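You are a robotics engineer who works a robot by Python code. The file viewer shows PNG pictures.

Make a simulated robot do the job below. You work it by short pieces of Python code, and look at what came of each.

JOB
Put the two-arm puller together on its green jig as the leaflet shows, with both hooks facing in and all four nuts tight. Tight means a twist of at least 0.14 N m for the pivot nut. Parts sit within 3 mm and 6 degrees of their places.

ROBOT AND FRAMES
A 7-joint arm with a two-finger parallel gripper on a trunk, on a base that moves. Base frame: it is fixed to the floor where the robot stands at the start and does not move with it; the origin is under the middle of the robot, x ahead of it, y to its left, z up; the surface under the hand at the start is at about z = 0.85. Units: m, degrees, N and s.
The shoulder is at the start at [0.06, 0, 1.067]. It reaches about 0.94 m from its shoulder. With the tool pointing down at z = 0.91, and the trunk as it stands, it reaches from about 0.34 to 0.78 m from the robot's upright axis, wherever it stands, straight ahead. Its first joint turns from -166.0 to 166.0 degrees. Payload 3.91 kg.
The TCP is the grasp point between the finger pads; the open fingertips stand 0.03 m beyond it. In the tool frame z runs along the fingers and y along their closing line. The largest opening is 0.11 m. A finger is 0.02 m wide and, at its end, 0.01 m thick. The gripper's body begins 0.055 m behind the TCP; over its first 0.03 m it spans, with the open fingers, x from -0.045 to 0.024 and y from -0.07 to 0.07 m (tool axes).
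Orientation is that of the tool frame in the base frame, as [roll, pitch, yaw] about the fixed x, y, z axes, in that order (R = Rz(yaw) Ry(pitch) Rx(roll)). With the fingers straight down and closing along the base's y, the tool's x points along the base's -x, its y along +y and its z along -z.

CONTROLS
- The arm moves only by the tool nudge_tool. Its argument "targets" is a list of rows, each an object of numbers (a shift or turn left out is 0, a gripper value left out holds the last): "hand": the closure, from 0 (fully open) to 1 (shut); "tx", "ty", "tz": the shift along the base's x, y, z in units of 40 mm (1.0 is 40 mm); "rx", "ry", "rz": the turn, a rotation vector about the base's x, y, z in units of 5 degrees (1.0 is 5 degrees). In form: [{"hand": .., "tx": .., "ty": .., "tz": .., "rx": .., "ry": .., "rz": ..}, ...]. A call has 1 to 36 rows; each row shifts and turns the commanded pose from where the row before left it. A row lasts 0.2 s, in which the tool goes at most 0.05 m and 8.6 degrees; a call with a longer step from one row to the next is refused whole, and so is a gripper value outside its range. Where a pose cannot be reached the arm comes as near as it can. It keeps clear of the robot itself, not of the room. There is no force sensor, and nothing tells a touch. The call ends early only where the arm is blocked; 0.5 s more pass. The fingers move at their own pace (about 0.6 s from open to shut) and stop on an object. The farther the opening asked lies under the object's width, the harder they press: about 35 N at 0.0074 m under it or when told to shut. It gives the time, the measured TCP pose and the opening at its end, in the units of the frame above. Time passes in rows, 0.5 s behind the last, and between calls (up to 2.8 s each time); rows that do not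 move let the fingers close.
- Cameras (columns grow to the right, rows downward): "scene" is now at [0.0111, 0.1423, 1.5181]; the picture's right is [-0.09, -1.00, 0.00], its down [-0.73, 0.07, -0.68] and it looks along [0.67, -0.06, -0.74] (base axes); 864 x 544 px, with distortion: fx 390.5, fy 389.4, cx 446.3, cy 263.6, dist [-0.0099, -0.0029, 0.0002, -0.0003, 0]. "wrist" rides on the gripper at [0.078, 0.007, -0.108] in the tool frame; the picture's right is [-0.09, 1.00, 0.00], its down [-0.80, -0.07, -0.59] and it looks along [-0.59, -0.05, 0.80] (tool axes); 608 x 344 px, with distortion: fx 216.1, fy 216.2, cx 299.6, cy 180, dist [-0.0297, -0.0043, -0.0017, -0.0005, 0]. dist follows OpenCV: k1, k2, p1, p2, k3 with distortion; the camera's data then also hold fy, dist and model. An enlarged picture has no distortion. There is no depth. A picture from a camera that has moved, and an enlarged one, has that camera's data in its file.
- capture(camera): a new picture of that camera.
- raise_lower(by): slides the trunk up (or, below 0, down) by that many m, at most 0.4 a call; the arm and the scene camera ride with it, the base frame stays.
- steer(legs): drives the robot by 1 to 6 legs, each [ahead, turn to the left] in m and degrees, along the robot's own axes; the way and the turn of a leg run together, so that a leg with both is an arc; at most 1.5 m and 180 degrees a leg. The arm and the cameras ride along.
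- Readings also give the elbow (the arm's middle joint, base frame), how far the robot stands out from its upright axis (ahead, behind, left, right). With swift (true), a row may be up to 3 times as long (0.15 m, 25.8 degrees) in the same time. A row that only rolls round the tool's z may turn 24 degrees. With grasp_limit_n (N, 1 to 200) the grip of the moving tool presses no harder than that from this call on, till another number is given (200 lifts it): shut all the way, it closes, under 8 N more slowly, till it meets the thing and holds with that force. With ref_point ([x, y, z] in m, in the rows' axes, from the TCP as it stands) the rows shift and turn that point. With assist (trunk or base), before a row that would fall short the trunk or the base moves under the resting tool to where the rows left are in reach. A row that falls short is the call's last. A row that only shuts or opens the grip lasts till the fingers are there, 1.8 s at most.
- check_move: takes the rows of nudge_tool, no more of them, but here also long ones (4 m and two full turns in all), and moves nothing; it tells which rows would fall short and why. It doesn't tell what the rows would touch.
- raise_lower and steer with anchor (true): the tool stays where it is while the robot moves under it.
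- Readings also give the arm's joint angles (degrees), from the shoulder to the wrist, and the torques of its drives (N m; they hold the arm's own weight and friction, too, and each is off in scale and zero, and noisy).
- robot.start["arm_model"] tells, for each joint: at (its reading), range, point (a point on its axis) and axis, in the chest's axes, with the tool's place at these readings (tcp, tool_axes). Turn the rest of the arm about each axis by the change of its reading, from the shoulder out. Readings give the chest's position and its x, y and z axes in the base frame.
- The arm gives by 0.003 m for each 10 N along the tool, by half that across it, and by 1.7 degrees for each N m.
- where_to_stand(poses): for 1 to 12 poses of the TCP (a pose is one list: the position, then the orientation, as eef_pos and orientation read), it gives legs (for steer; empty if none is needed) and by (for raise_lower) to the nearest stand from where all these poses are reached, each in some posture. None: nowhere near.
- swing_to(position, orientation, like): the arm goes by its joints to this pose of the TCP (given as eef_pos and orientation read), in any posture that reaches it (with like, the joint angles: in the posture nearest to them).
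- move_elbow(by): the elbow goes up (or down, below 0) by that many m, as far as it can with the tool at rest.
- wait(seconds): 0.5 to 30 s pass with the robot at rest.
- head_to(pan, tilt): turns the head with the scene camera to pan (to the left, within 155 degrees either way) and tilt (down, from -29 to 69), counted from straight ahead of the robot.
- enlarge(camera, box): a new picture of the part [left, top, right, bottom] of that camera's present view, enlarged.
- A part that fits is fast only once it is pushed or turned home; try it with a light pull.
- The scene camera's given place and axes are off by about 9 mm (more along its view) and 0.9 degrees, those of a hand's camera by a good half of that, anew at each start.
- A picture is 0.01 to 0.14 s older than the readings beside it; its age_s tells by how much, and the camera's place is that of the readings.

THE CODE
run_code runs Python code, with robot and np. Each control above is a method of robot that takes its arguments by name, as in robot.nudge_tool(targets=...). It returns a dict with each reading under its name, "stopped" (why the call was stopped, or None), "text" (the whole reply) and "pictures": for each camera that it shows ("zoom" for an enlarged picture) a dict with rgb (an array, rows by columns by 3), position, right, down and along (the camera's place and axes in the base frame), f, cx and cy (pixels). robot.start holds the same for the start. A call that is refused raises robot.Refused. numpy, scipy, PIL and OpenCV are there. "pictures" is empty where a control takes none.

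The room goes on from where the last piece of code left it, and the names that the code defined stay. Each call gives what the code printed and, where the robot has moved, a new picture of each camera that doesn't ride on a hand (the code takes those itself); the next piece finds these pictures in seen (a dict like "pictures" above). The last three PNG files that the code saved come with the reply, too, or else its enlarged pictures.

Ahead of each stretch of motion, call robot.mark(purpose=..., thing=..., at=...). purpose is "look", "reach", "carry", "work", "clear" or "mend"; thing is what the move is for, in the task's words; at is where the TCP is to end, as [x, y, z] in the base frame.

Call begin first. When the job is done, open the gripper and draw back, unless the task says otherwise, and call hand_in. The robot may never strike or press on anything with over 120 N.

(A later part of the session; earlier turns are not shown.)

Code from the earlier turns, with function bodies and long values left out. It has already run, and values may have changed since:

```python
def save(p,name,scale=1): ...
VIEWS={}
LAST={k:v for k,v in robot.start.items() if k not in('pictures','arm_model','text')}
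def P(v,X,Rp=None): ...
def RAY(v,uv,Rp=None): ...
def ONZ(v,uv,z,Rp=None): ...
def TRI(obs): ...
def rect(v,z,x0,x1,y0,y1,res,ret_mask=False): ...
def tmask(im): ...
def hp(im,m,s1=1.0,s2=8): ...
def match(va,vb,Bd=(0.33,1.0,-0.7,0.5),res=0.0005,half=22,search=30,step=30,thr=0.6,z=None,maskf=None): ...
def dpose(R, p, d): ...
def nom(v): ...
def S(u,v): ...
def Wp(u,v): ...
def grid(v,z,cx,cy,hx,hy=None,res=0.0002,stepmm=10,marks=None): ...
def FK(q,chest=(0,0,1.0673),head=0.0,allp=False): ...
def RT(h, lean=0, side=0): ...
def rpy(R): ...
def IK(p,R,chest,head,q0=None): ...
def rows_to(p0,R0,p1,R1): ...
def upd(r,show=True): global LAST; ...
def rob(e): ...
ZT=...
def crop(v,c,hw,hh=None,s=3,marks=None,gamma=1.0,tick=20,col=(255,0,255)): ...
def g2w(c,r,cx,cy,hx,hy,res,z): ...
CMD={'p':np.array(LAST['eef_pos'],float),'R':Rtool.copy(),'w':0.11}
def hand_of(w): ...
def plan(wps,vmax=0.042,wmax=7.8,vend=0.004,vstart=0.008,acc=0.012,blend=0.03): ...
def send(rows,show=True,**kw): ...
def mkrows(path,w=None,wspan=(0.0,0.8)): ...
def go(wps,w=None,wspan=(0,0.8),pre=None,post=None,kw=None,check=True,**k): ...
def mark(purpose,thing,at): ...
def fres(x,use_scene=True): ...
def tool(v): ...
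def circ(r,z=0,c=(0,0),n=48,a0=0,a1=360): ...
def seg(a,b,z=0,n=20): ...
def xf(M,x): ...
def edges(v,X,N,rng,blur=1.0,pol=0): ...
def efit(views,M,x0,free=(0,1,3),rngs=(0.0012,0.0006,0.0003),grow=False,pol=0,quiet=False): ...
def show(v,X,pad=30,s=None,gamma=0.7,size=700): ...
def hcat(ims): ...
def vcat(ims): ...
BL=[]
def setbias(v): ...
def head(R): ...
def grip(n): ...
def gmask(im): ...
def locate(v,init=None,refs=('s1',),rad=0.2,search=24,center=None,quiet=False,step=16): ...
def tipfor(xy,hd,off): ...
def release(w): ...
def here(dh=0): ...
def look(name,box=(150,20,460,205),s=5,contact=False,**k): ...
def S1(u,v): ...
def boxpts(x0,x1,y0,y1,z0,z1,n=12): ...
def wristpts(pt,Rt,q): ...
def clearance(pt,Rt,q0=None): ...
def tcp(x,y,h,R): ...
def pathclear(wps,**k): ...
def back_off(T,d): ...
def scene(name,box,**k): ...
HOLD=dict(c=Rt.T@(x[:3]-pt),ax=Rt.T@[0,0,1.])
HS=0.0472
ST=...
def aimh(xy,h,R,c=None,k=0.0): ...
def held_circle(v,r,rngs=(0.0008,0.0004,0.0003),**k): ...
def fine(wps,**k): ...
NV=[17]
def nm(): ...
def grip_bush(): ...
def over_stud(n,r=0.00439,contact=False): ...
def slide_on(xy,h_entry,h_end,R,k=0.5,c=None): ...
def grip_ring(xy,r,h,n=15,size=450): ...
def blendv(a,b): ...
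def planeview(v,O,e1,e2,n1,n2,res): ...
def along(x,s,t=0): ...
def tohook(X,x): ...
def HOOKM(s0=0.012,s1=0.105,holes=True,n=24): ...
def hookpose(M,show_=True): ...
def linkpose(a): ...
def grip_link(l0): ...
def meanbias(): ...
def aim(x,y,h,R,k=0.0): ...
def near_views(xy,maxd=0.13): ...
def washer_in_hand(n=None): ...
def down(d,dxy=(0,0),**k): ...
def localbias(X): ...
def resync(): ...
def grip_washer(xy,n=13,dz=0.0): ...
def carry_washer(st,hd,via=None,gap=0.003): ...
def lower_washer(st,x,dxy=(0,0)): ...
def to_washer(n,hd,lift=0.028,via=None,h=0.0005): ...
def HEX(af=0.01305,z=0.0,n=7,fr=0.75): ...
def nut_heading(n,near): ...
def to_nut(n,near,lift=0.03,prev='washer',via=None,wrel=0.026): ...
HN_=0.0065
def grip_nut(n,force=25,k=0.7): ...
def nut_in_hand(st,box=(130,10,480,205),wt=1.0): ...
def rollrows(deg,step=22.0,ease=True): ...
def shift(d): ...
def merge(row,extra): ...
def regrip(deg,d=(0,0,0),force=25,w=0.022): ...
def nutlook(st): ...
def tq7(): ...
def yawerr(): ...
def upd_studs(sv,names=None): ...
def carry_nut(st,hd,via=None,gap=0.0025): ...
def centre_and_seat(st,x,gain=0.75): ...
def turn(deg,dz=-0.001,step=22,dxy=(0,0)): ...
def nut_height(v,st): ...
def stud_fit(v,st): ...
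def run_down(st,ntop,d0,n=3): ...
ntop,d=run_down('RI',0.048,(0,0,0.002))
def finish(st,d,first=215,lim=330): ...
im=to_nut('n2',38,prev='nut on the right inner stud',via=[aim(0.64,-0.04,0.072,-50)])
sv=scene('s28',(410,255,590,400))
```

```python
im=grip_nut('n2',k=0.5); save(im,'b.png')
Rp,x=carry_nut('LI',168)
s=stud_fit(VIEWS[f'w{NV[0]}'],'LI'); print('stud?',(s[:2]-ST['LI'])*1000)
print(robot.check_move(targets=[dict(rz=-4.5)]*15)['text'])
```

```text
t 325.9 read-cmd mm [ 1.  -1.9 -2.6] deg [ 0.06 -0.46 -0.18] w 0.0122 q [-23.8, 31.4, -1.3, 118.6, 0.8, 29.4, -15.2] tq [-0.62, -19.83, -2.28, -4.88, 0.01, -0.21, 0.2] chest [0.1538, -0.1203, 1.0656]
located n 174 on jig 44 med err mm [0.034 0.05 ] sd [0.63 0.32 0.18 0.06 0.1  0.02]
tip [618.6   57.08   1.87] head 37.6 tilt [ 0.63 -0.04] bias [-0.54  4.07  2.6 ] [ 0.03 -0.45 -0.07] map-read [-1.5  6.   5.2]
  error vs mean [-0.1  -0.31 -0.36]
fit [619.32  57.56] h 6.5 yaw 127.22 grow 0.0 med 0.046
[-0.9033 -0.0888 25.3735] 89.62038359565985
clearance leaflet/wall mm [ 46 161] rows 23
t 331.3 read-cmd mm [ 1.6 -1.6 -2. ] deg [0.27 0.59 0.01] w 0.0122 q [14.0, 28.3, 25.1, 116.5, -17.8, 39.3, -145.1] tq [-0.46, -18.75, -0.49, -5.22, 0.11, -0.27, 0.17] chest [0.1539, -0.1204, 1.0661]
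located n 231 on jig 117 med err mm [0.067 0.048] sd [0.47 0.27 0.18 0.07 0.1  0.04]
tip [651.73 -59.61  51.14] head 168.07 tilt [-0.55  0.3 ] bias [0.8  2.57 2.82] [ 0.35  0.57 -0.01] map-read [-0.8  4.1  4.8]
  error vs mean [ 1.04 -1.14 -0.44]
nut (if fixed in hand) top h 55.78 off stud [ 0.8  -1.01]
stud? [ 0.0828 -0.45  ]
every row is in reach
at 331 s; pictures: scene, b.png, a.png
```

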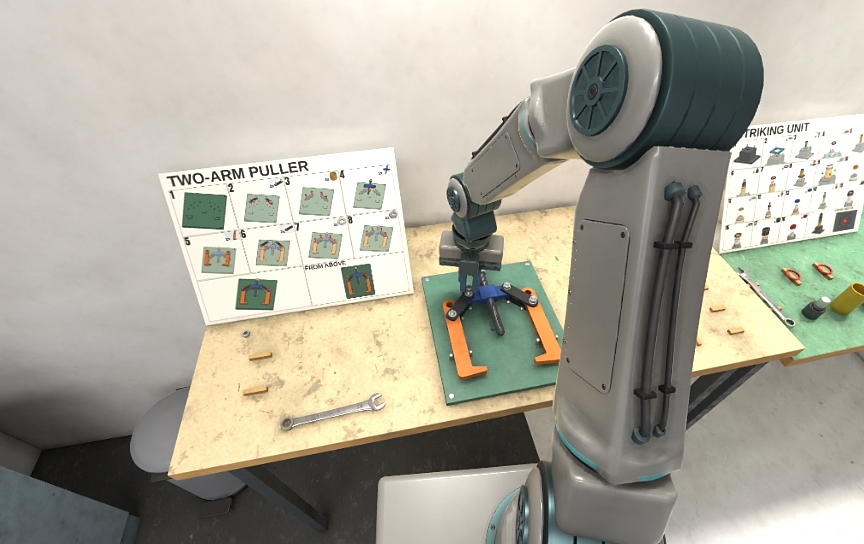

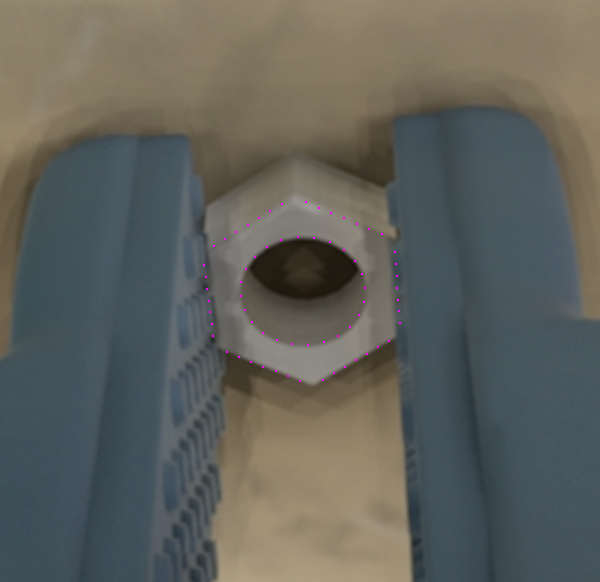

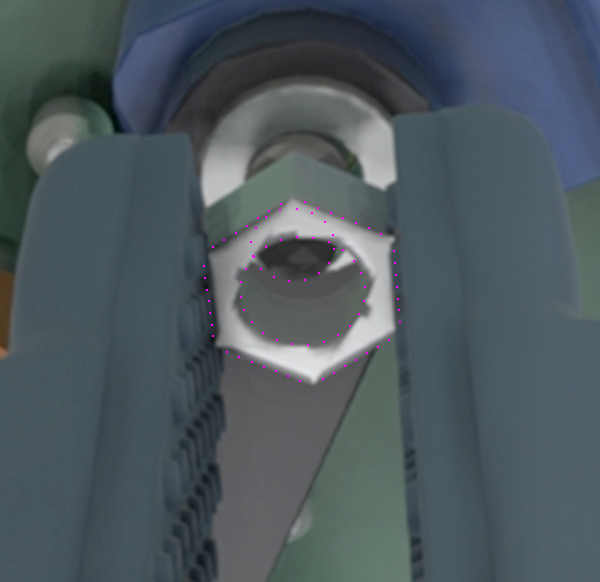

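```python
sv=scene('s29',(410,255,560,350))
a=efit([sv],circ(0.003),[*ST['LO'],ZT+0.0471,0],free=(0,1),rngs=(0.001,0.0005,0.0003)); print((a[:2]-ST['LO'])*1000); ST['LO']=a[:2]
upd_studs(sv,['RI','RO'])
save(sv,'c.png',1.2)
ST['LI']=ST['LI']+[0.0,-0.0003]
v,x=centre_and_seat('LI',x)
```

```text
located n 245 on jig 142 med err mm [0.041 0.034] sd [0.2  0.18 0.07 0.16 0.18 0.07]
fit [602.31 -21.73] h 47.1 yaw 0.0 grow 0.0 med 0.012
[-0.1077 -0.0455]
{'RI': array([ 661.23, -138.59]), 'LO': array([602.31, -21.73]), 'RO': array([ 622.19, -184.51]), 'LI': array([650.1 , -58.35])}
t 331.8 read-cmd mm [ 2.1 -2.  -1.2] deg [ 0.25  0.49 -0.09] w 0.0122 q [13.9, 28.3, 25.0, 116.5, -17.8, 39.3, -145.0] tq [-0.26, -17.81, 0.13, -5.72, 0.13, -0.19, 0.16] chest [0.1538, -0.1204, 1.0661]
located n 215 on jig 102 med err mm [0.06  0.047] sd [0.43 0.25 0.14 0.07 0.09 0.03]
tip [651.56 -59.41  51.09] head 168.02 tilt [-0.49  0.27] bias [1.21 2.25 3.65] [ 0.32  0.51 -0.07] map-read [-0.9  4.3  4.9]
  error vs mean [ 1.22 -1.21  0.49]
nut (if fixed in hand) top h 55.73 off stud [ 0.63 -0.51]
t 332.5 read-cmd mm [ 2.1 -0.7 -1.7] deg [ 0.27  0.59 -0.09] w 0.0122 q [13.7, 28.3, 25.0, 116.7, -17.9, 39.1, -144.7] tq [-0.06, -18.41, -0.09, -5.57, 0.16, -0.21, 0.18] chest [0.1539, -0.1204, 1.0661]
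located n 233 on jig 119 med err mm [0.049 0.058] sd [0.44 0.21 0.11 0.06 0.1  0.03]
tip [650.54 -57.93  49.86] head 168.02 tilt [-0.55  0.28] bias [0.6  3.42 3.25] [ 0.33  0.57 -0.07] map-read [-1.5  4.1  4.9]
  error vs mean [ 0.37  0.19 -0.  ]
nut (if fixed in hand) top h 54.5 off stud [-0.39  0.97]
t 332.9 read-cmd mm [ 2.1 -2.1 -3. ] deg [ 0.27  0.59 -0.09] w 0.0122 q [13.8, 28.3, 25.0, 116.7, -17.9, 39.1, -144.8] tq [-0.1, -18.29, -0.34, -5.47, 0.13, -0.2, 0.2] chest [0.1538, -0.1204, 1.0661]
located n 247 on jig 133 med err mm [0.058 0.053] sd [0.39 0.21 0.11 0.06 0.08 0.03]
tip [650.59 -58.87  49.73] head 168.01 tilt [-0.55  0.29] bias [0.41 3.06 3.32] [ 0.33  0.57 -0.08] map-read [-1.7  5.2  6.3]
  error vs mean [ 0.12 -0.2   0.06]
nut (if fixed in hand) top h 54.36 off stud [-0.34  0.02]
t 333.9 read-cmd mm [ 1.2 -1.5  0.7] deg [ 0.25  0.49 -0.09] w 0.0122 q [13.5, 28.9, 24.7, 116.9, -18.4, 38.4, -144.5] tq [-0.66, -16.83, -0.07, -5.24, 0.09, -0.37, 0.21] chest [0.1537, -0.1204, 1.0661]
located n 225 on jig 128 med err mm [0.069 0.063] sd [0.54 0.24 0.15 0.06 0.11 0.04]
tip [650.63 -58.79  44.59] head 167.99 tilt [-0.51  0.29] bias [0.33 3.14 5.04] [ 0.34  0.53 -0.09] map-read [-0.9  4.7  4.4]
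  error vs mean [ 0.02 -0.08  1.8 ]
nut (if fixed in hand) top h 49.22 off stud [-0.3   0.11]
at 334 s; pictures: scene, c.png, a.png
```

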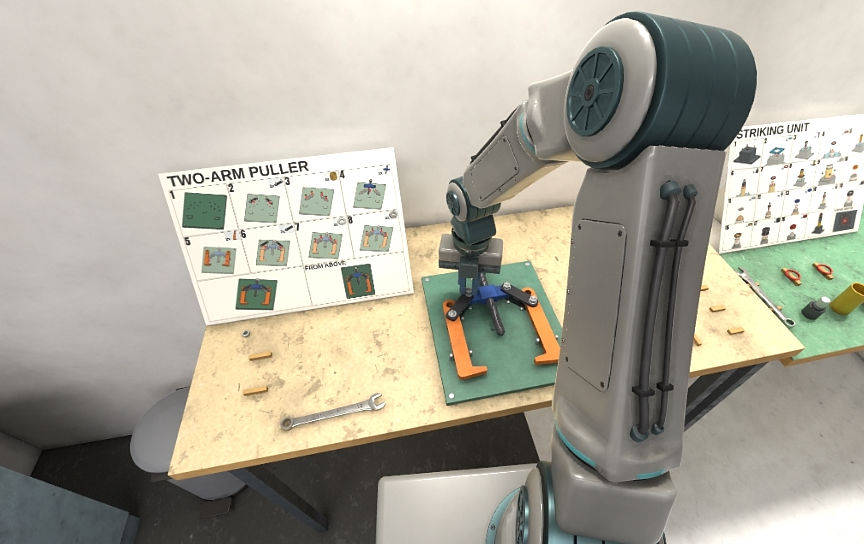

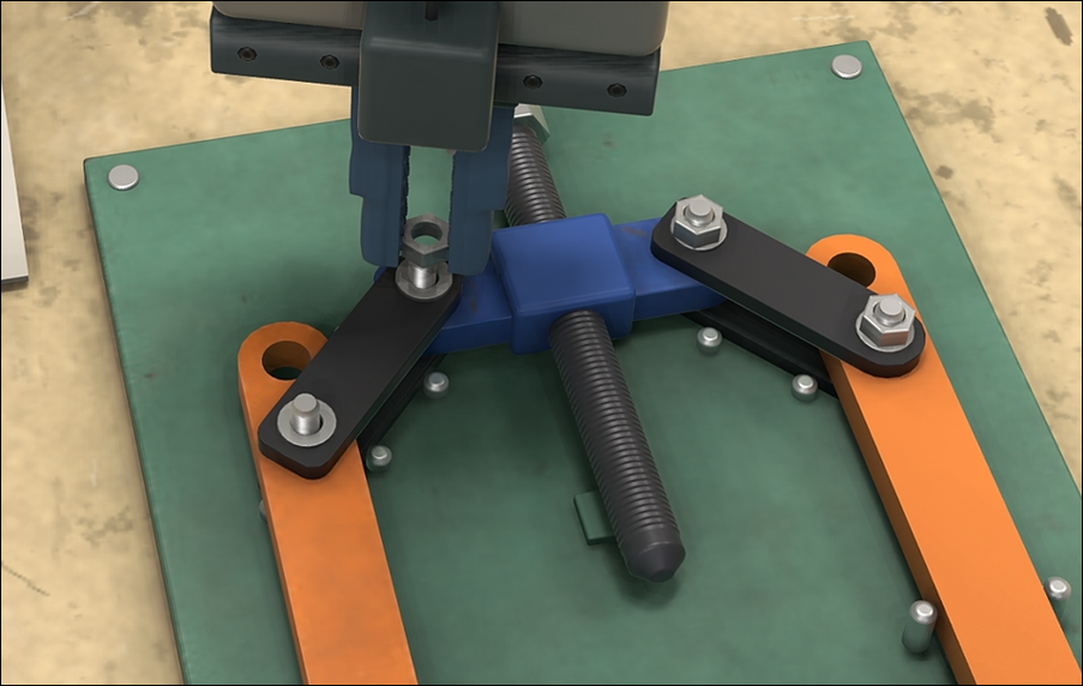

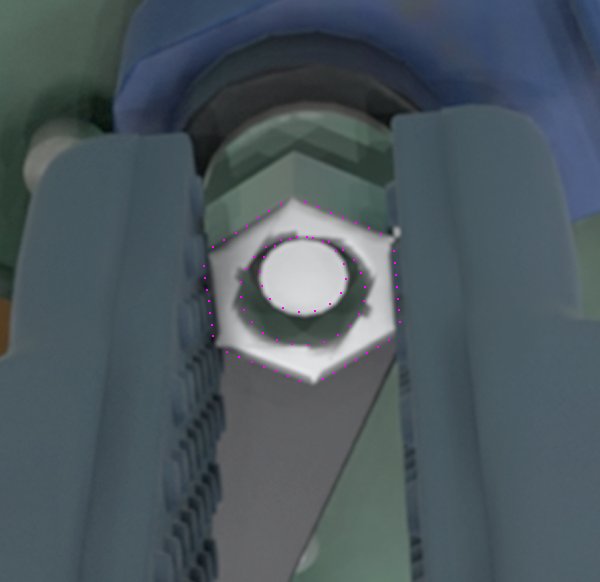

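```python
def first_stroke(st,x):
    z0=BL[-1]['pt'][2]; pt,Rt=BL[-1]['pt'],BL[-1]['Rt']
    dxy=(Rt@(np.array([HOLD['c'][0]+0.0002,0,0])))[:2]*0.6
    turn(300,dz=-0.0006,dxy=dxy,step=20)
    v,s,im=nutlook(st); pt,Rt=tool(v); drop=z0-pt[2]; print('sank',drop*1000)
    assert 0.0007<drop<0.0014 and not LAST['stopped']
    pre=BL[-1]['b'][2]-0.0034; tip=(pt+Rt@[0,0,0.03])[2]-ZT
    return np.array([0,0,(0.0481-0.004)-(tip-pre)])
mark('work','nut on the left inner stud',CMD['p']+[0,0,-0.004])
d0=first_stroke('LI',x); print(d0)
ntop,d=run_down('LI',0.0481,d0)
print(ntop,d)
```

```text
t 337.8 read-cmd mm [ 2.3 -1.4 -0.2] deg [-0.12  0.44 -0.09] w 0.0122 q [-46.1, 36.8, -49.7, 116.8, 39.9, 45.3, 104.5] tq [1.02, -16.44, -6.02, -4.07, -0.14, -0.69, 0.17] chest [0.1535, -0.1201, 1.0652]
located n 162 on jig 156 med err mm [0.078 0.075] sd [0.71 0.56 0.32 0.13 0.13 0.06]
tip [651.02 -58.6   43.53] head -131.96 tilt [-0.31 -0.17] bias [1.03 3.49 4.58] [-0.12  0.33 -0.05] map-read [-1.3  4.9  4.8]
  error vs mean [0.72 0.26 1.33]
  stud moved [ 0.4  -0.47] stud in tool [-0.76 -0.05 26.43]
sank 1.054873642015397
[0.     0.     0.0018]
t 343.4 read-cmd mm [ 1.6 -1.7 -1.3] deg [-0.01  0.24 -0.29] w 0.0122 q [13.0, 28.8, 24.2, 117.2, -18.7, 37.8, -143.9] tq [-0.25, -18.36, 0.08, -6.4, 0.12, -0.23, 0.21] chest [0.1541, -0.1197, 1.0667]
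located n 144 on jig 92 med err mm [0.068 0.054] sd [0.69 0.34 0.13 0.09 0.15 0.03]
tip [650.25 -58.96  43.99] head 167.88 tilt [-0.09 -0.03] bias [0.14 3.05 3.29] [ 0.02  0.11 -0.21] map-read [-1.5  4.7  4.6]
  error vs mean [-0.17 -0.18  0.03]
  stud moved [ 0.27 -0.28] stud in tool [ 0.12 -0.06 26.89]
t 347.0 read-cmd mm [ 1.7 -2.4 -0.3] deg [-0.26  0.43 -0.39] w 0.0122 q [-46.7, 37.5, -50.6, 116.9, 40.7, 45.6, 104.2] tq [-0.6, -17.78, -6.03, -5.49, 0.35, -0.16, 0.08] chest [0.154, -0.1195, 1.0662]
t 352.1 read-cmd mm [ 2.3 -2.9 -3.2] deg [0.34 0.47 0.11] w 0.0122 q [13.9, 29.1, 25.0, 117.0, -18.9, 38.0, -144.3] tq [-0.93, -18.93, 0.12, -5.41, 0.2, -0.17, 0.24] chest [0.1541, -0.1197, 1.0662]
located n 166 on jig 115 med err mm [0.104 0.076] sd [0.62 0.28 0.18 0.07 0.13 0.03]
tip [651.15 -59.66  42.62] head 168.23 tilt [-0.5   0.32] bias [1.14 2.09 2.84] [0.37 0.52 0.14] map-read [-1.2  5.   6.1]
  error vs mean [ 0.82 -1.13 -0.41]
  stud moved [ 0.36 -0.77] stud in tool [-0.76 -0.11 25.53]
t 355.7 read-cmd mm [ 2.  -1.6 -1.6] deg [-0.19  0.5  -0.59] w 0.0122 q [-46.5, 37.6, -50.3, 116.8, 41.0, 45.5, 104.1] tq [-0.37, -18.0, -6.16, -5.87, 0.15, -0.12, 0.17] chest [0.1541, -0.1198, 1.0663]
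t 360.6 read-cmd mm [ 2.4 -1.8 -2. ] deg [0.13 0.41 0.01] w 0.0123 q [12.7, 28.9, 23.7, 117.1, -18.2, 37.9, -144.7] tq [-0.21, -18.8, 0.42, -5.49, 0.1, -0.22, 0.18] chest [0.1542, -0.1205, 1.0655]
located n 197 on jig 147 med err mm [0.081 0.085] sd [0.62 0.28 0.16 0.08 0.13 0.04]
tip [650.66 -59.14  42.12] head 168.13 tilt [-0.54  0.04] bias [1.07 2.41 3.03] [0.08 0.56 0.04] map-read [-1.4  4.2  5. ]
  error vs mean [ 0.75 -0.81 -0.22]
  stud moved [ 0.47 -0.41] stud in tool [-0.15 -0.06 25.02]
t 364.2 read-cmd mm [ 1.8 -3.2 -2. ] deg [-0.26  0.43 -0.29] w 0.0122 q [-47.3, 38.1, -51.4, 117.0, 41.8, 45.8, 103.3] tq [-0.13, -18.14, -5.97, -6.06, 0.27, -0.25, 0.08] chest [0.1542, -0.1204, 1.0659]
located n 131 on jig 125 med err mm [0.097 0.081] sd [0.73 0.57 0.32 0.13 0.13 0.07]
tip [650.55 -59.03  41.2 ] head -132.29 tilt [-0.34 -0.33] bias [0.9  2.64 3.12] [-0.29  0.36 -0.38] map-read [-0.9  5.8  5.1]
  error vs mean [ 0.58 -0.58 -0.13]
  stud moved [ 0.17 -0.53] stud in tool [-0.35 -0.11 24.1 ]
0.04498 [-0.      0.0001 -0.0001]
at 364 s; pictures: scene, a.png
```

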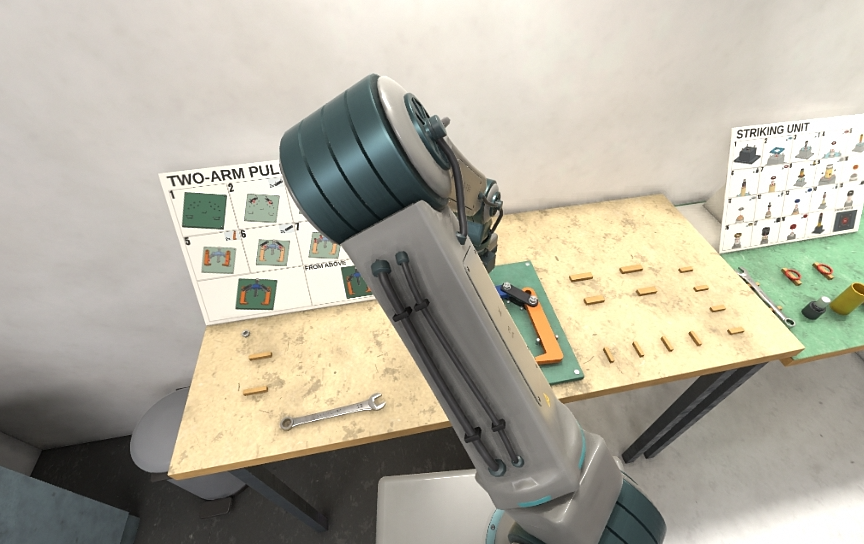

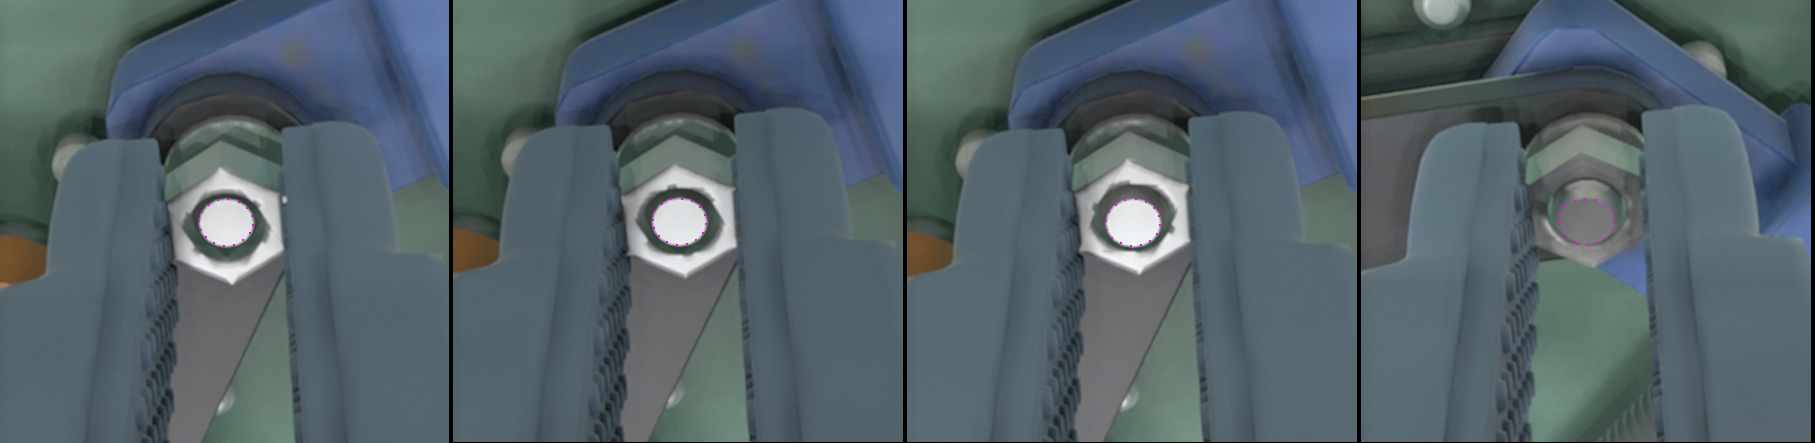

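```python
finish('LI',d+[0,0,0.0001],first=230)
```

```text
t 368.8 read-cmd mm [ 1.7 -2.8 -2.2] deg [ 0.33  0.37 -0.19] w 0.0122 q [12.7, 29.1, 23.8, 117.1, -18.4, 37.7, -144.2] tq [0.12, -19.13, 0.1, -6.1, 0.31, -0.24, 0.12] chest [0.1548, -0.1201, 1.0662]
located n 193 on jig 145 med err mm [0.072 0.071] sd [0.61 0.24 0.14 0.06 0.13 0.03]
tip [650.71 -58.46  40.93] head 167.94 tilt [-0.54  0.1 ] bias [1.2  2.9  2.81] [ 0.15  0.56 -0.14] map-read [-0.5  5.7  5. ]
  error vs mean [ 0.88 -0.31 -0.43]
  stud moved [0.67 0.22] stud in tool [-0.01 -0.05 23.83]
t 371.8 read-cmd mm [ 1.7 -2.1 -1.5] deg [-0.67  0.09  0.11] w 0.0122 q [-35.0, 31.6, -34.3, 117.2, 26.9, 39.2, 45.8] tq [-0.98, -18.91, -4.45, -5.71, 0.34, -0.42, 0.21] chest [0.1543, -0.1209, 1.067]
230 0.21 0.11 0.0122
246 0.27 -0.09 0.0122 59.0
262 0.35 0.21 0.0122 72.2
272 0.5 0.51 0.0123 80.4
located n 137 on jig 98 med err mm [0.062 0.103] sd [0.69 0.33 0.21 0.08 0.15 0.03]
tip [649.94 -58.93  40.29] head -103.4 tilt [-0.52 -0.73] bias [0.32 2.87 2.87] [-0.68  0.54  0.52] map-read [-1.   4.5  4.4]
  error vs mean [-0.   -0.35 -0.37]
  stud moved [-0.26 -0.46] stud in tool [-0.29 -0.1  23.19]
at 374 s; pictures: scene, a.png
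```

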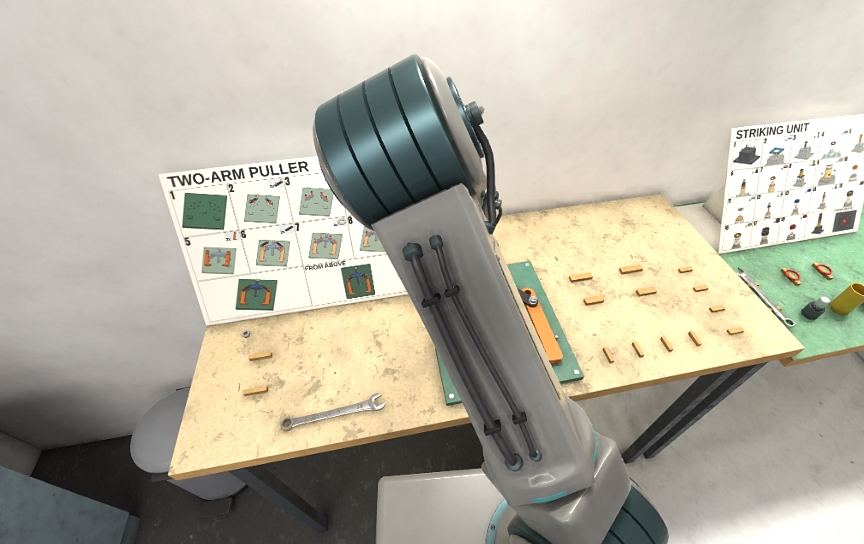

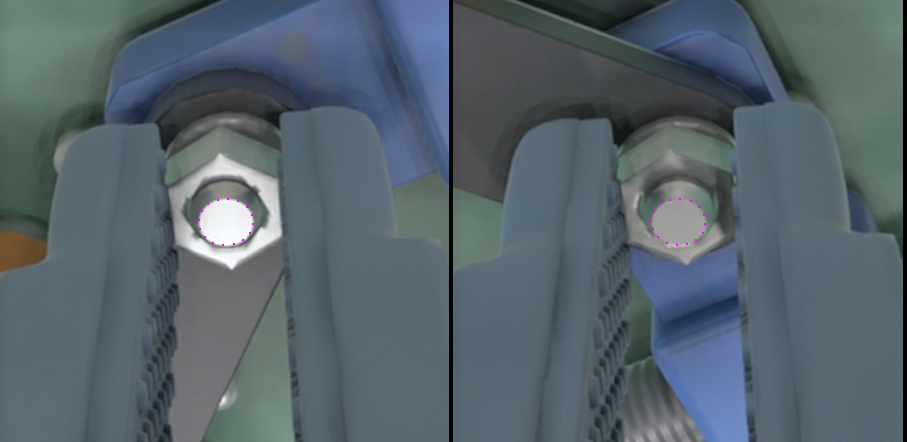

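```python
for b in BL[-12:]:
    if b.get('wt',1)<=0.02: b['wt']=0.3
im=to_nut('n1',1,prev='nut on the left inner stud',via=[aim(0.61,0.17,0.072,-50)]); save(im,'a.png')
sv=scene('s30',(410,255,590,400)); save(sv,'c.png',1.0)
upd_studs(sv)
```

```text
heading 0.8787151175663297
clearance leaflet/wall mm [ 25 183] rows 19
t 378.9 read-cmd mm [ 2.6 -1.2 -2.1] deg [-0.3  -0.4  -0.13] w 0.026 q [-60.3, 55.2, -16.2, 71.2, 15.2, 55.4, 41.9] tq [-0.1, -26.96, -3.62, -7.1, 0.2, -0.28, 0.16] chest [0.154, -0.1203, 1.0658]
located n 163 on jig 0 med err mm [0.035 0.037] sd [0.95 0.33 0.2  0.06 0.15 0.03]
tip [610.26 386.62   1.53] head 0.7 tilt [ 0.72 -0.31] bias [1.02 4.81 2.44] [-0.21 -0.42 -0.23] map-read [-1.6  6.   4.5]
  error vs mean [ 0.83 -0.13 -0.57]
fit [609.12 387.06] h 6.6 yaw 30.43 grow 0.0 med 0.037
located n 575 on jig 303 med err mm [0.049 0.031] sd [0.11 0.09 0.05 0.08 0.09 0.03]
{'RI': array([ 661.4, -138.6]), 'LO': array([603.73, -20.47]), 'RO': array([ 622.4 , -184.53]), 'LI': array([649.95, -59.12])}
at 379 s; pictures: scene, a.png, c.png
```

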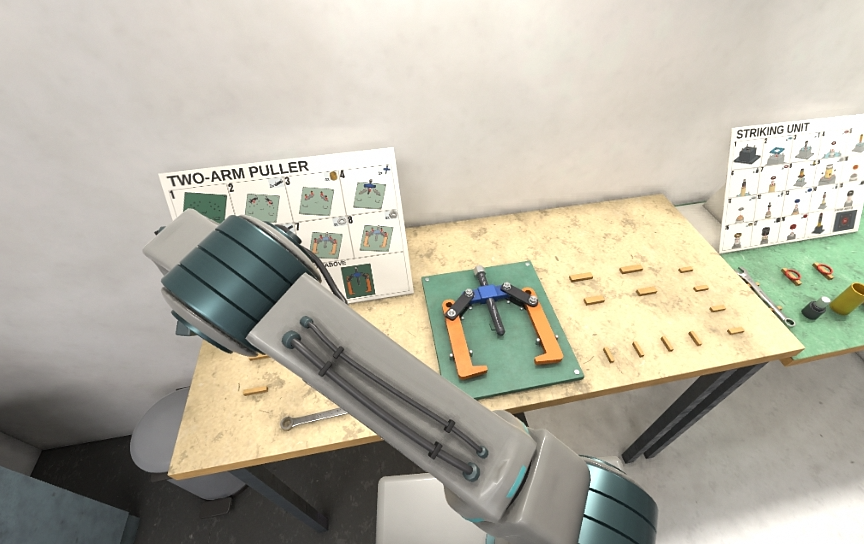

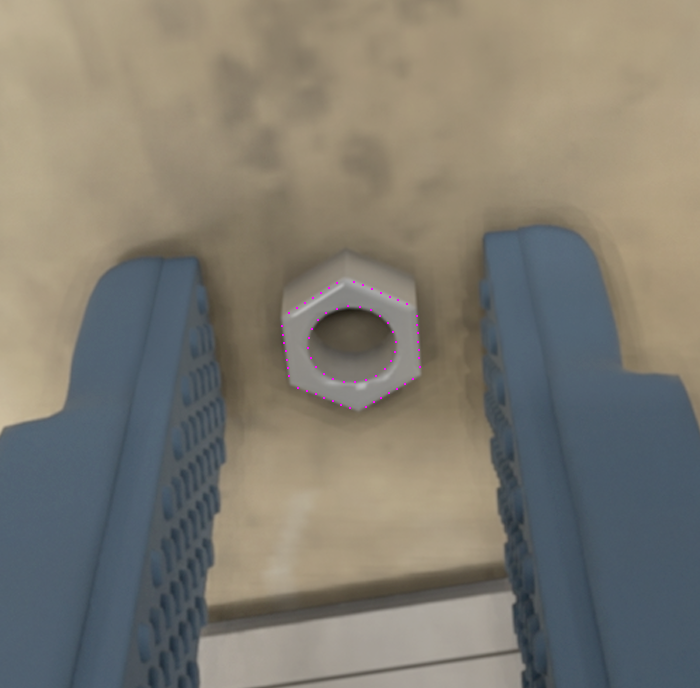

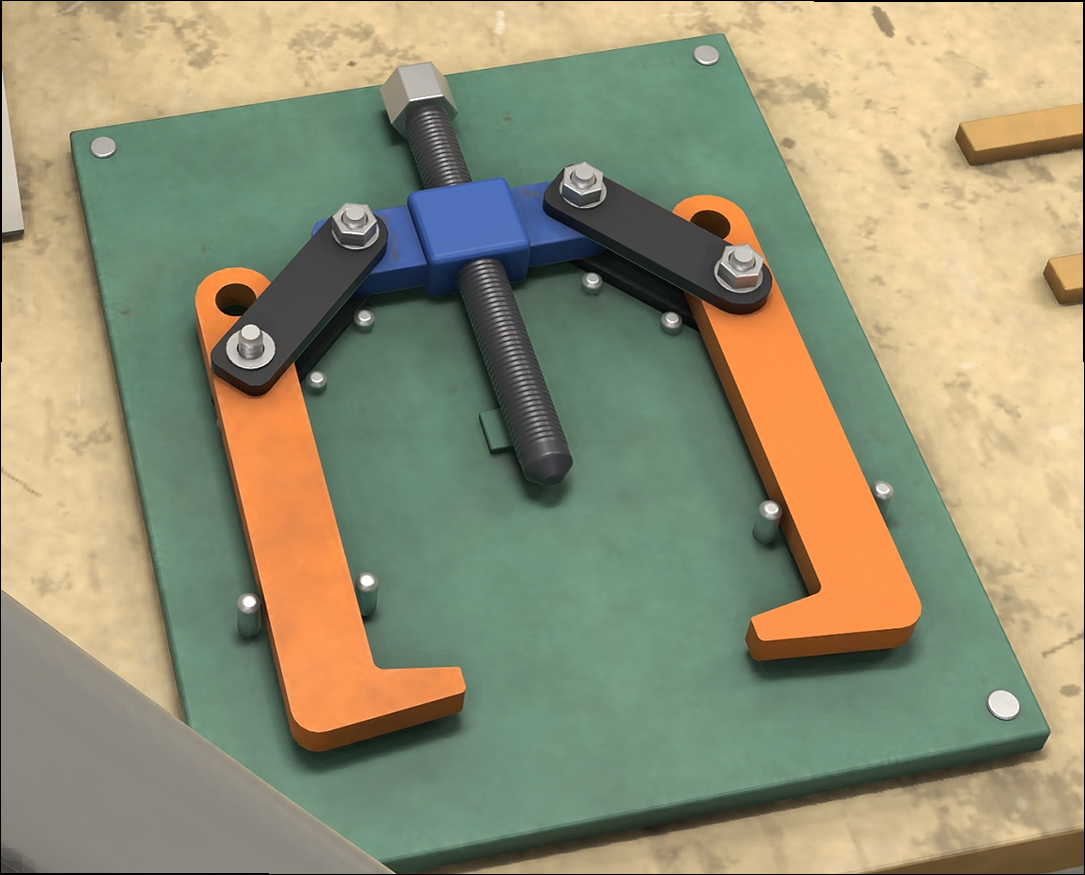

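```python
import inspect
im=grip_nut('n1',k=0.5)
save(im,'a.png')
print(LAST['width'],LAST['stopped'],LAST['joint angles'])
```

```text
t 380.2 read-cmd mm [ 2.8 -2.3 -1.5] deg [-0.2  -0.5  -0.23] w 0.0124 q [-60.4, 55.3, -16.2, 70.9, 15.1, 55.6, 42.0] tq [-0.57, -26.75, -3.67, -6.79, 0.17, -0.24, 0.19] chest [0.154, -0.1203, 1.0658]
located n 194 on jig 0 med err mm [0.044 0.035] sd [0.73 0.32 0.19 0.06 0.11 0.03]
tip [610.47 387.54   2.09] head 0.7 tilt [ 0.82 -0.35] bias [1.74 5.54 2.71] [-0.26 -0.52 -0.23] map-read [-1.1  7.8  4.3]
  error vs mean [1.05 0.68 0.05]
fit [609.3  387.55] h 6.5 yaw 90.36 grow 0.0 med 0.042
[ 1.104  -0.0119 25.5729] 89.66167822839378
0.0124 None [-60.4, 55.3, -16.2, 70.9, 15.1, 55.6, 42.0]
at 380 s; pictures: scene, a.png
```

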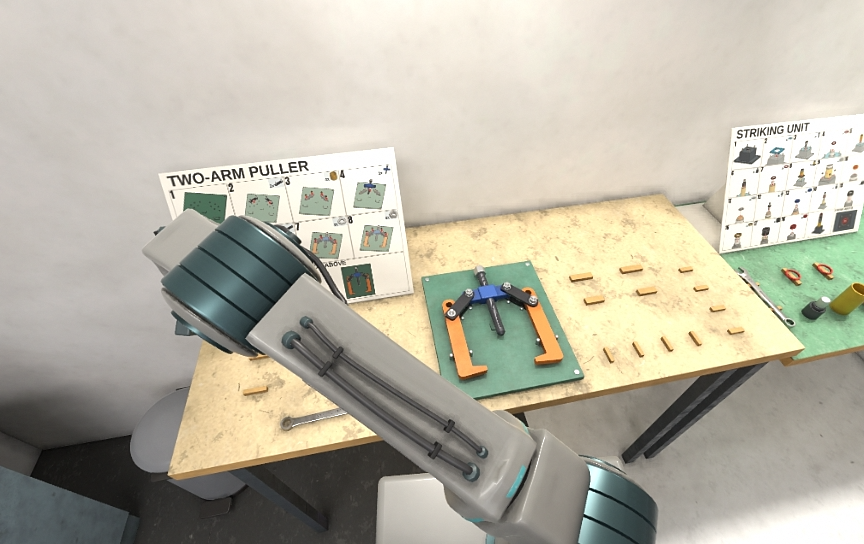

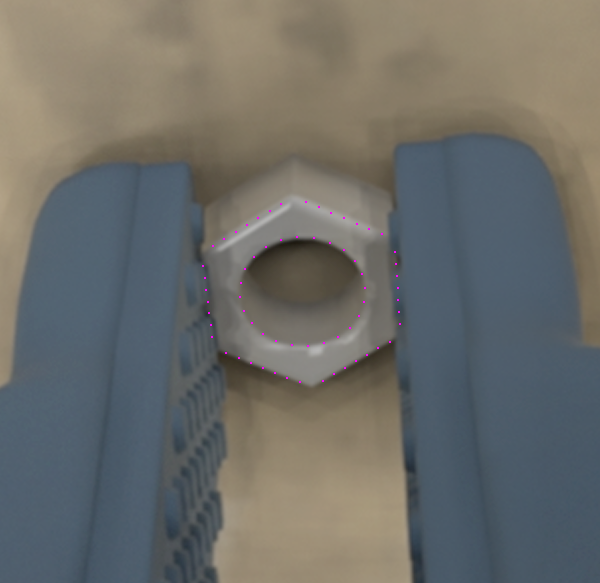

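```python
keep=dict(CMD)
Rp=RT(174)
for via in ([aim(0.57,0.17,0.075,85)],[aim(0.585,0.20,0.075,70)],[aim(0.59,0.22,0.072,50)]):
    T=aimh(ST['LO'],HS+HN_+0.0025,Rp)
    wps=[here(0.066)]+via+[aimh(ST['LO'],0.078,Rp),T]
    c=pathclear(wps)
    rows=mkrows(plan(wps,vend=0.0008,vstart=0.004,acc=0.006,blend=0.018,wmax=8.3),None,(0,0.8)); CMD.update(keep)
    print(len(rows))
    if len(rows)<=36: print(robot.check_move(targets=rows)['text'])
print(CMD)
```

```text
clearance leaflet/wall mm [ 26 182] rows 28
31
every row is in reach
clearance leaflet/wall mm [ 26 182] rows 28
31
every row is in reach
clearance leaflet/wall mm [ 26 182] rows 28
31
every row is in reach
{'p': array([0.6083, 0.3822, 0.883 ]), 'R': array([[-0.9999, -0.0162,  0.0053],
       [-0.0162,  0.9999, -0.0016],
       [-0.0053, -0.0017, -1.    ]]), 'w': 0}
at 380 s; pictures: scene
```

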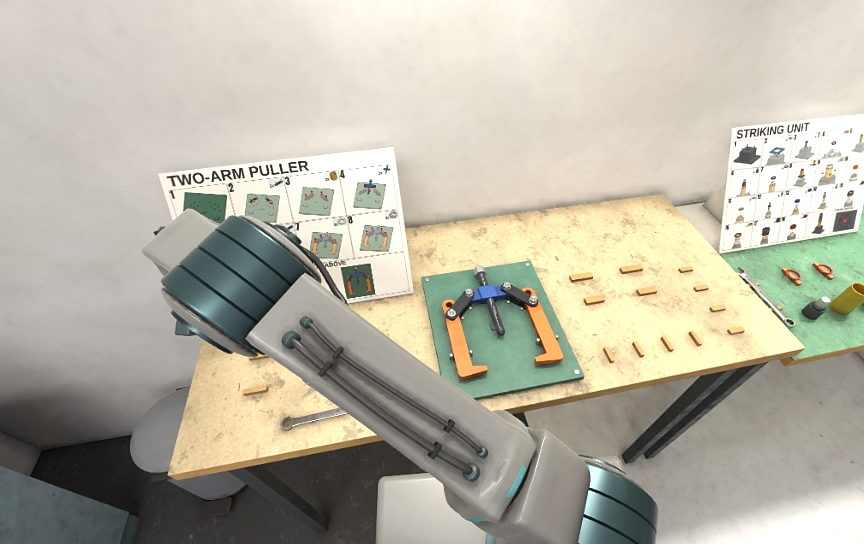

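```python
Rp,x=carry_nut('LO',174,via=[aim(0.58,0.18,0.075,80)])
print(LAST['joint angles'])
```

```text
clearance leaflet/wall mm [ 26 182] rows 28
t 386.8 read-cmd mm [ 1.2 -1.9  0.4] deg [ 0.42  0.76 -0.36] w 0.0124 q [2.5, 22.4, 17.8, 124.5, -11.1, 34.8, -150.0] tq [-0.68, -16.99, -1.03, -5.28, 0.17, -0.31, 0.22] chest [0.154, -0.1205, 1.066]
located n 414 on jig 208 med err mm [0.054 0.051] sd [0.27 0.2  0.07 0.05 0.06 0.02]
tip [602.2  -20.93  52.52] head 173.7 tilt [-0.35  0.34] bias [0.13 2.52 3.93] [ 0.41  0.65 -0.36] map-read [-1.1  4.4  3.5]
  error vs mean [-0.25 -0.73  0.74]
nut (if fixed in hand) top h 56.94 off stud [-0.41 -0.59]
[2.5, 22.4, 17.8, 124.5, -11.1, 34.8, -150.0]
at 387 s; pictures: scene, a.png
```

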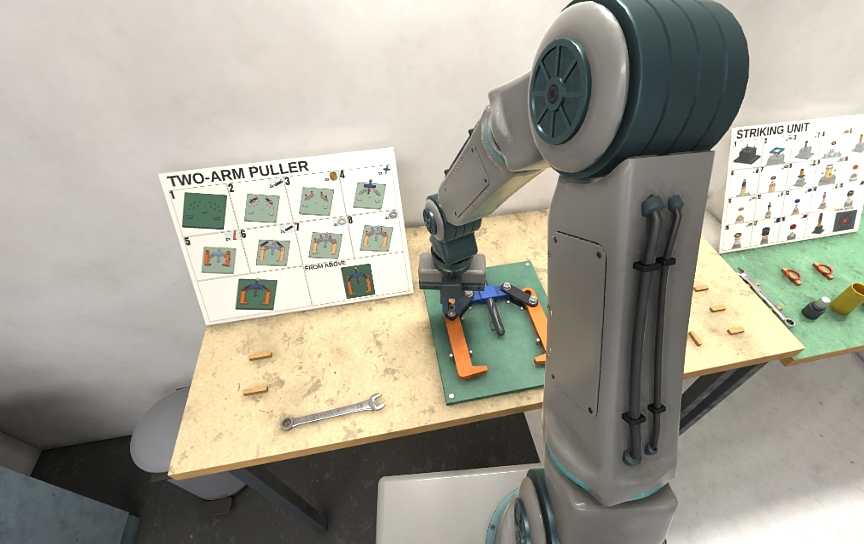

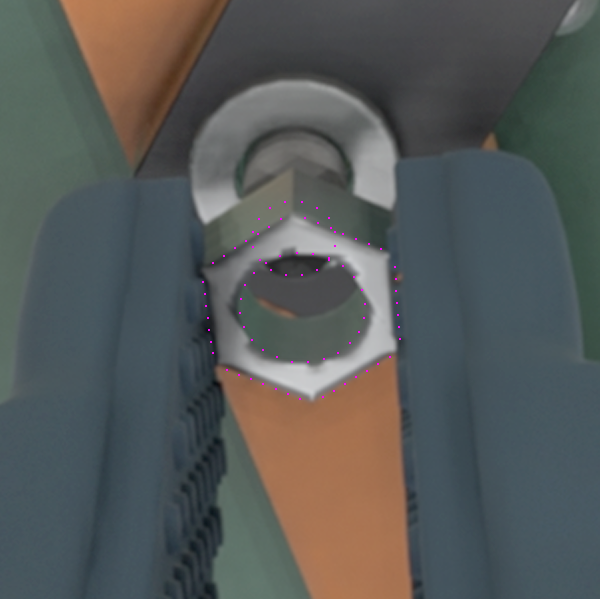

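```python
v,x=centre_and_seat('LO',x)
print(LAST['joint angles'],LAST['stopped'])
```

```text
t 388.5 read-cmd mm [ 0.6 -2.7  2.7] deg [ 0.41  0.66 -0.36] w 0.0124 q [2.2, 23.5, 17.5, 124.6, -11.7, 33.6, -149.5] tq [-0.45, -15.01, -1.61, -4.47, 0.06, -0.27, 0.24] chest [0.1537, -0.1204, 1.0661]
located n 362 on jig 185 med err mm [0.063 0.056] sd [0.33 0.2  0.08 0.05 0.07 0.02]
tip [602.69 -20.8   44.83] head 173.65 tilt [-0.28  0.46] bias [0.45 2.41 5.69] [ 0.53  0.57 -0.41] map-read [-0.2  5.1  3. ]
  error vs mean [ 0.14 -0.67  2.35]
nut (if fixed in hand) top h 49.26 off stud [ 0.08 -0.47]
[2.2, 23.5, 17.5, 124.6, -11.7, 33.6, -149.5] None
at 389 s; pictures: scene, a.png
```

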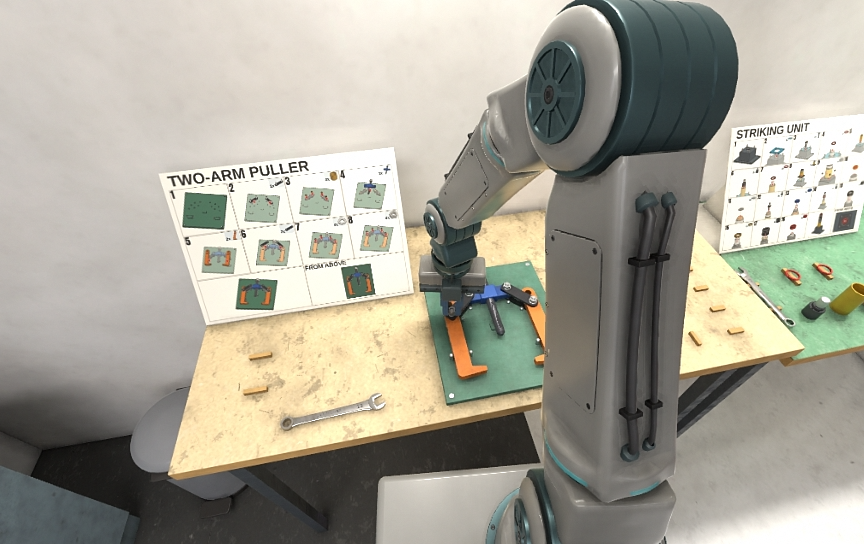

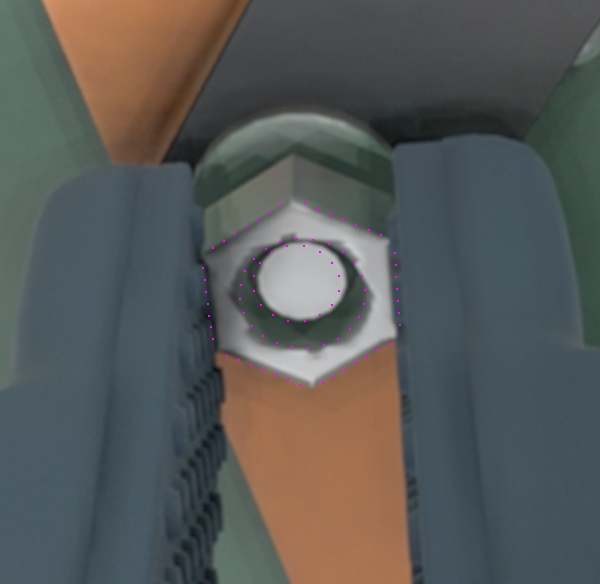

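```python
mark('work','nut on the left outer stud',CMD['p']+[0,0,-0.004])
d0=first_stroke('LO',x); print(d0, LAST['joint angles'])
```

```text
t 392.4 read-cmd mm [ 1.2 -2.2 -0.3] deg [-0.39  0.5  -0.16] w 0.0124 q [-59.9, 36.0, -57.4, 124.5, 44.8, 44.0, 99.0] tq [-0.61, -15.26, -4.29, -4.46, 0.52, -0.13, 0.19] chest [0.1536, -0.1206, 1.0657]
located n 216 on jig 67 med err mm [0.05  0.057] sd [0.89 0.61 0.41 0.15 0.14 0.07]
tip [603.   -21.39  43.9 ] head -125.98 tilt [-0.17 -0.6 ] bias [-0.07  2.46  5.35] [-0.53  0.47 -0.04] map-read [-1.3  4.6  5.7]
  error vs mean [-0.39 -0.61  1.99]
  stud moved [-0.17 -0.04] stud in tool [ 1.   -0.05 26.79]
sank 0.9371112286276073
[0.     0.     0.0022] [-59.9, 36.0, -57.4, 124.5, 44.8, 44.0, 99.0]
at 392 s; pictures: scene, 2633_zoom.png, 2634_zoom.png, 2635_zoom.png
```

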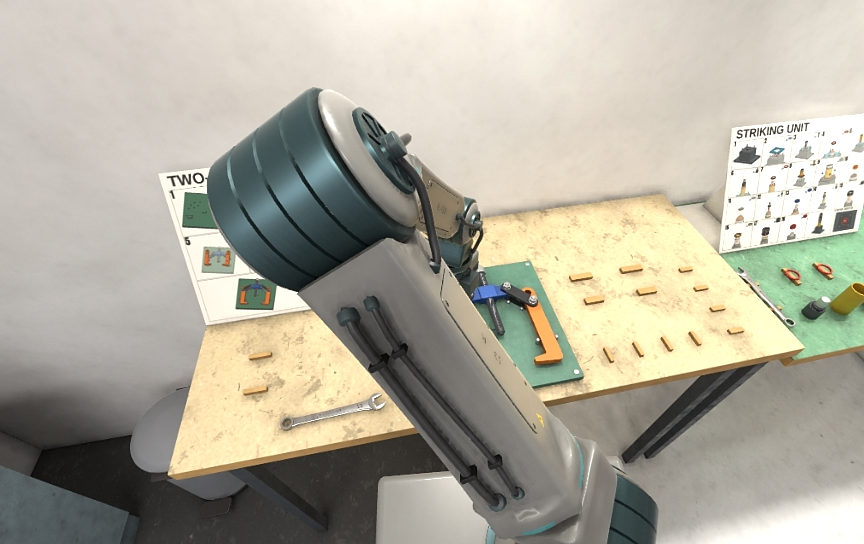

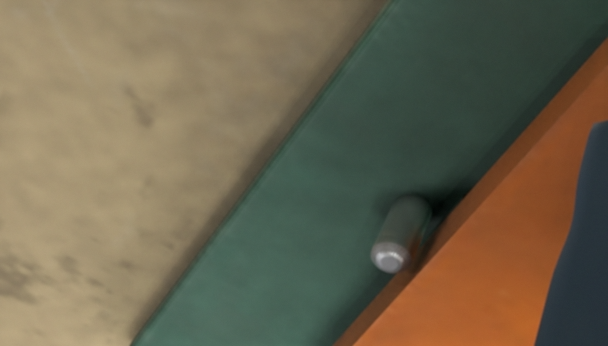

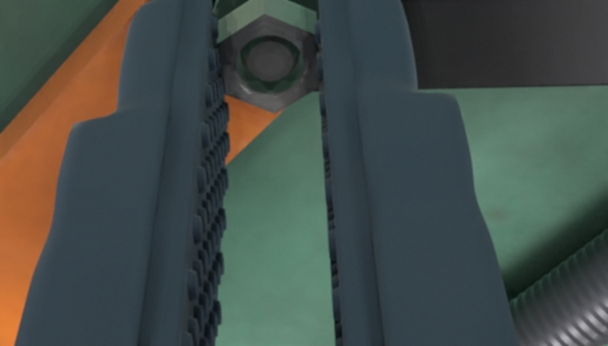

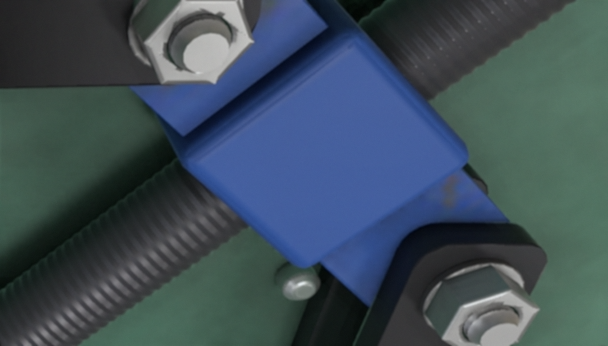

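```python
print(LAST.get('elbow'), clearance(CMD['p']+meanbias()[0],CMD['R'],LAST['joint angles'])[:2])
ntop,d=run_down('LO',0.0482,d0); print(ntop,d,LAST['joint angles'],tq7())
```

```text
[0.362, 0.0722, 1.3614] (83, 216)
t 397.6 read-cmd mm [ 1.4 -2.  -1.4] deg [ 0.38  0.36 -0.06] w 0.0124 q [0.6, 23.4, 15.9, 124.7, -11.0, 33.2, -150.3] tq [-0.56, -17.12, -0.9, -5.79, 0.18, -0.22, 0.22] chest [0.1554, -0.1198, 1.0664]
located n 261 on jig 120 med err mm [0.044 0.059] sd [0.42 0.31 0.1  0.08 0.09 0.02]
tip [603.29 -20.59  44.42] head 173.98 tilt [-0.09  0.2 ] bias [0.17 2.84 3.72] [ 0.27  0.38 -0.08] map-read [-1.3  4.8  5.1]
  error vs mean [-0.15 -0.23  0.35]
  stud moved [-0.13 -0.14] stud in tool [ 0.32 -0.02 27.32]
t 401.4 read-cmd mm [ 2.4 -3.   0. ] deg [-0.25  0.53 -0.36] w 0.0124 q [-60.3, 36.5, -58.1, 124.5, 45.5, 44.6, 98.6] tq [0.97, -16.57, -6.21, -4.66, 0.06, -0.34, 0.23] chest [0.1538, -0.1203, 1.0652]
t 406.7 read-cmd mm [ 2.2 -3.  -0.2] deg [ 0.28  0.37 -0.16] w 0.0124 q [1.8, 23.7, 17.1, 124.6, -12.0, 33.3, -149.2] tq [-0.02, -17.16, -0.43, -5.67, 0.13, -0.22, 0.09] chest [0.1546, -0.12, 1.0656]
located n 245 on jig 114 med err mm [0.05 0.05] sd [0.43 0.32 0.1  0.08 0.09 0.02]
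tip [603.59 -20.92  42.99] head 173.8 tilt [-0.25  0.18] bias [0.21 2.5  3.45] [ 0.25  0.54 -0.26] map-read [-2.   5.5  3.7]
  error vs mean [-0.11 -0.56  0.08]
  stud moved [-0.19 -0.39] stud in tool [-0.07 -0.06 25.89]
t 410.3 read-cmd mm [ 2.6 -2.6 -0.6] deg [-0.25  0.53 -0.46] w 0.0124 q [-60.0, 36.7, -57.6, 124.5, 45.8, 44.2, 98.6] tq [-0.71, -16.61, -6.52, -5.18, 0.34, -0.28, 0.15] chest [0.1545, -0.1201, 1.0655]
t 415.4 read-cmd mm [ 2.7 -2.5 -1. ] deg [-0.04  0.2  -0.06] w 0.0124 q [0.9, 23.8, 16.4, 124.6, -12.2, 33.1, -149.1] tq [-0.21, -17.32, -0.71, -5.58, 0.13, -0.26, 0.15] chest [0.1546, -0.12, 1.0654]
located n 243 on jig 115 med err mm [0.05  0.059] sd [0.45 0.29 0.1  0.07 0.1  0.02]
tip [604.36 -20.7   41.74] head 174.0 tilt [-0.09 -0.12] bias [0.75 2.74 3.08] [-0.05  0.38 -0.06] map-read [-2.   5.3  4.1]
  error vs mean [ 0.42 -0.32 -0.29]
  stud moved [ 0.14 -0.11] stud in tool [-0.5  -0.05 24.64]
t 419.8 read-cmd mm [ 1.5 -0.8 -0.9] deg [-0.42  0.64 -0.06] w 0.0124 q [-60.3, 37.2, -58.2, 124.5, 46.5, 44.5, 97.5] tq [1.01, -18.44, -7.59, -5.23, 0.03, -0.44, 0.18] chest [0.1549, -0.1197, 1.0659]
located n 210 on jig 66 med err mm [0.038 0.05 ] sd [0.91 0.67 0.44 0.16 0.14 0.08]
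tip [604.22 -20.73  41.17] head -125.98 tilt [-0.25 -0.37] bias [0.81 2.8  3.51] [-0.3   0.55 -0.04] map-read [-0.7  3.6  4.4]
  error vs mean [ 0.48 -0.26  0.15]
  stud moved [-0.05 -0.85] stud in tool [-0.84 -0.09 24.08]
0.04508 [-0.0001  0.      0.0003] [-60.3, 37.2, -58.2, 124.5, 46.5, 44.5, 97.5] 0.18
at 420 s; pictures: scene, a.png
```

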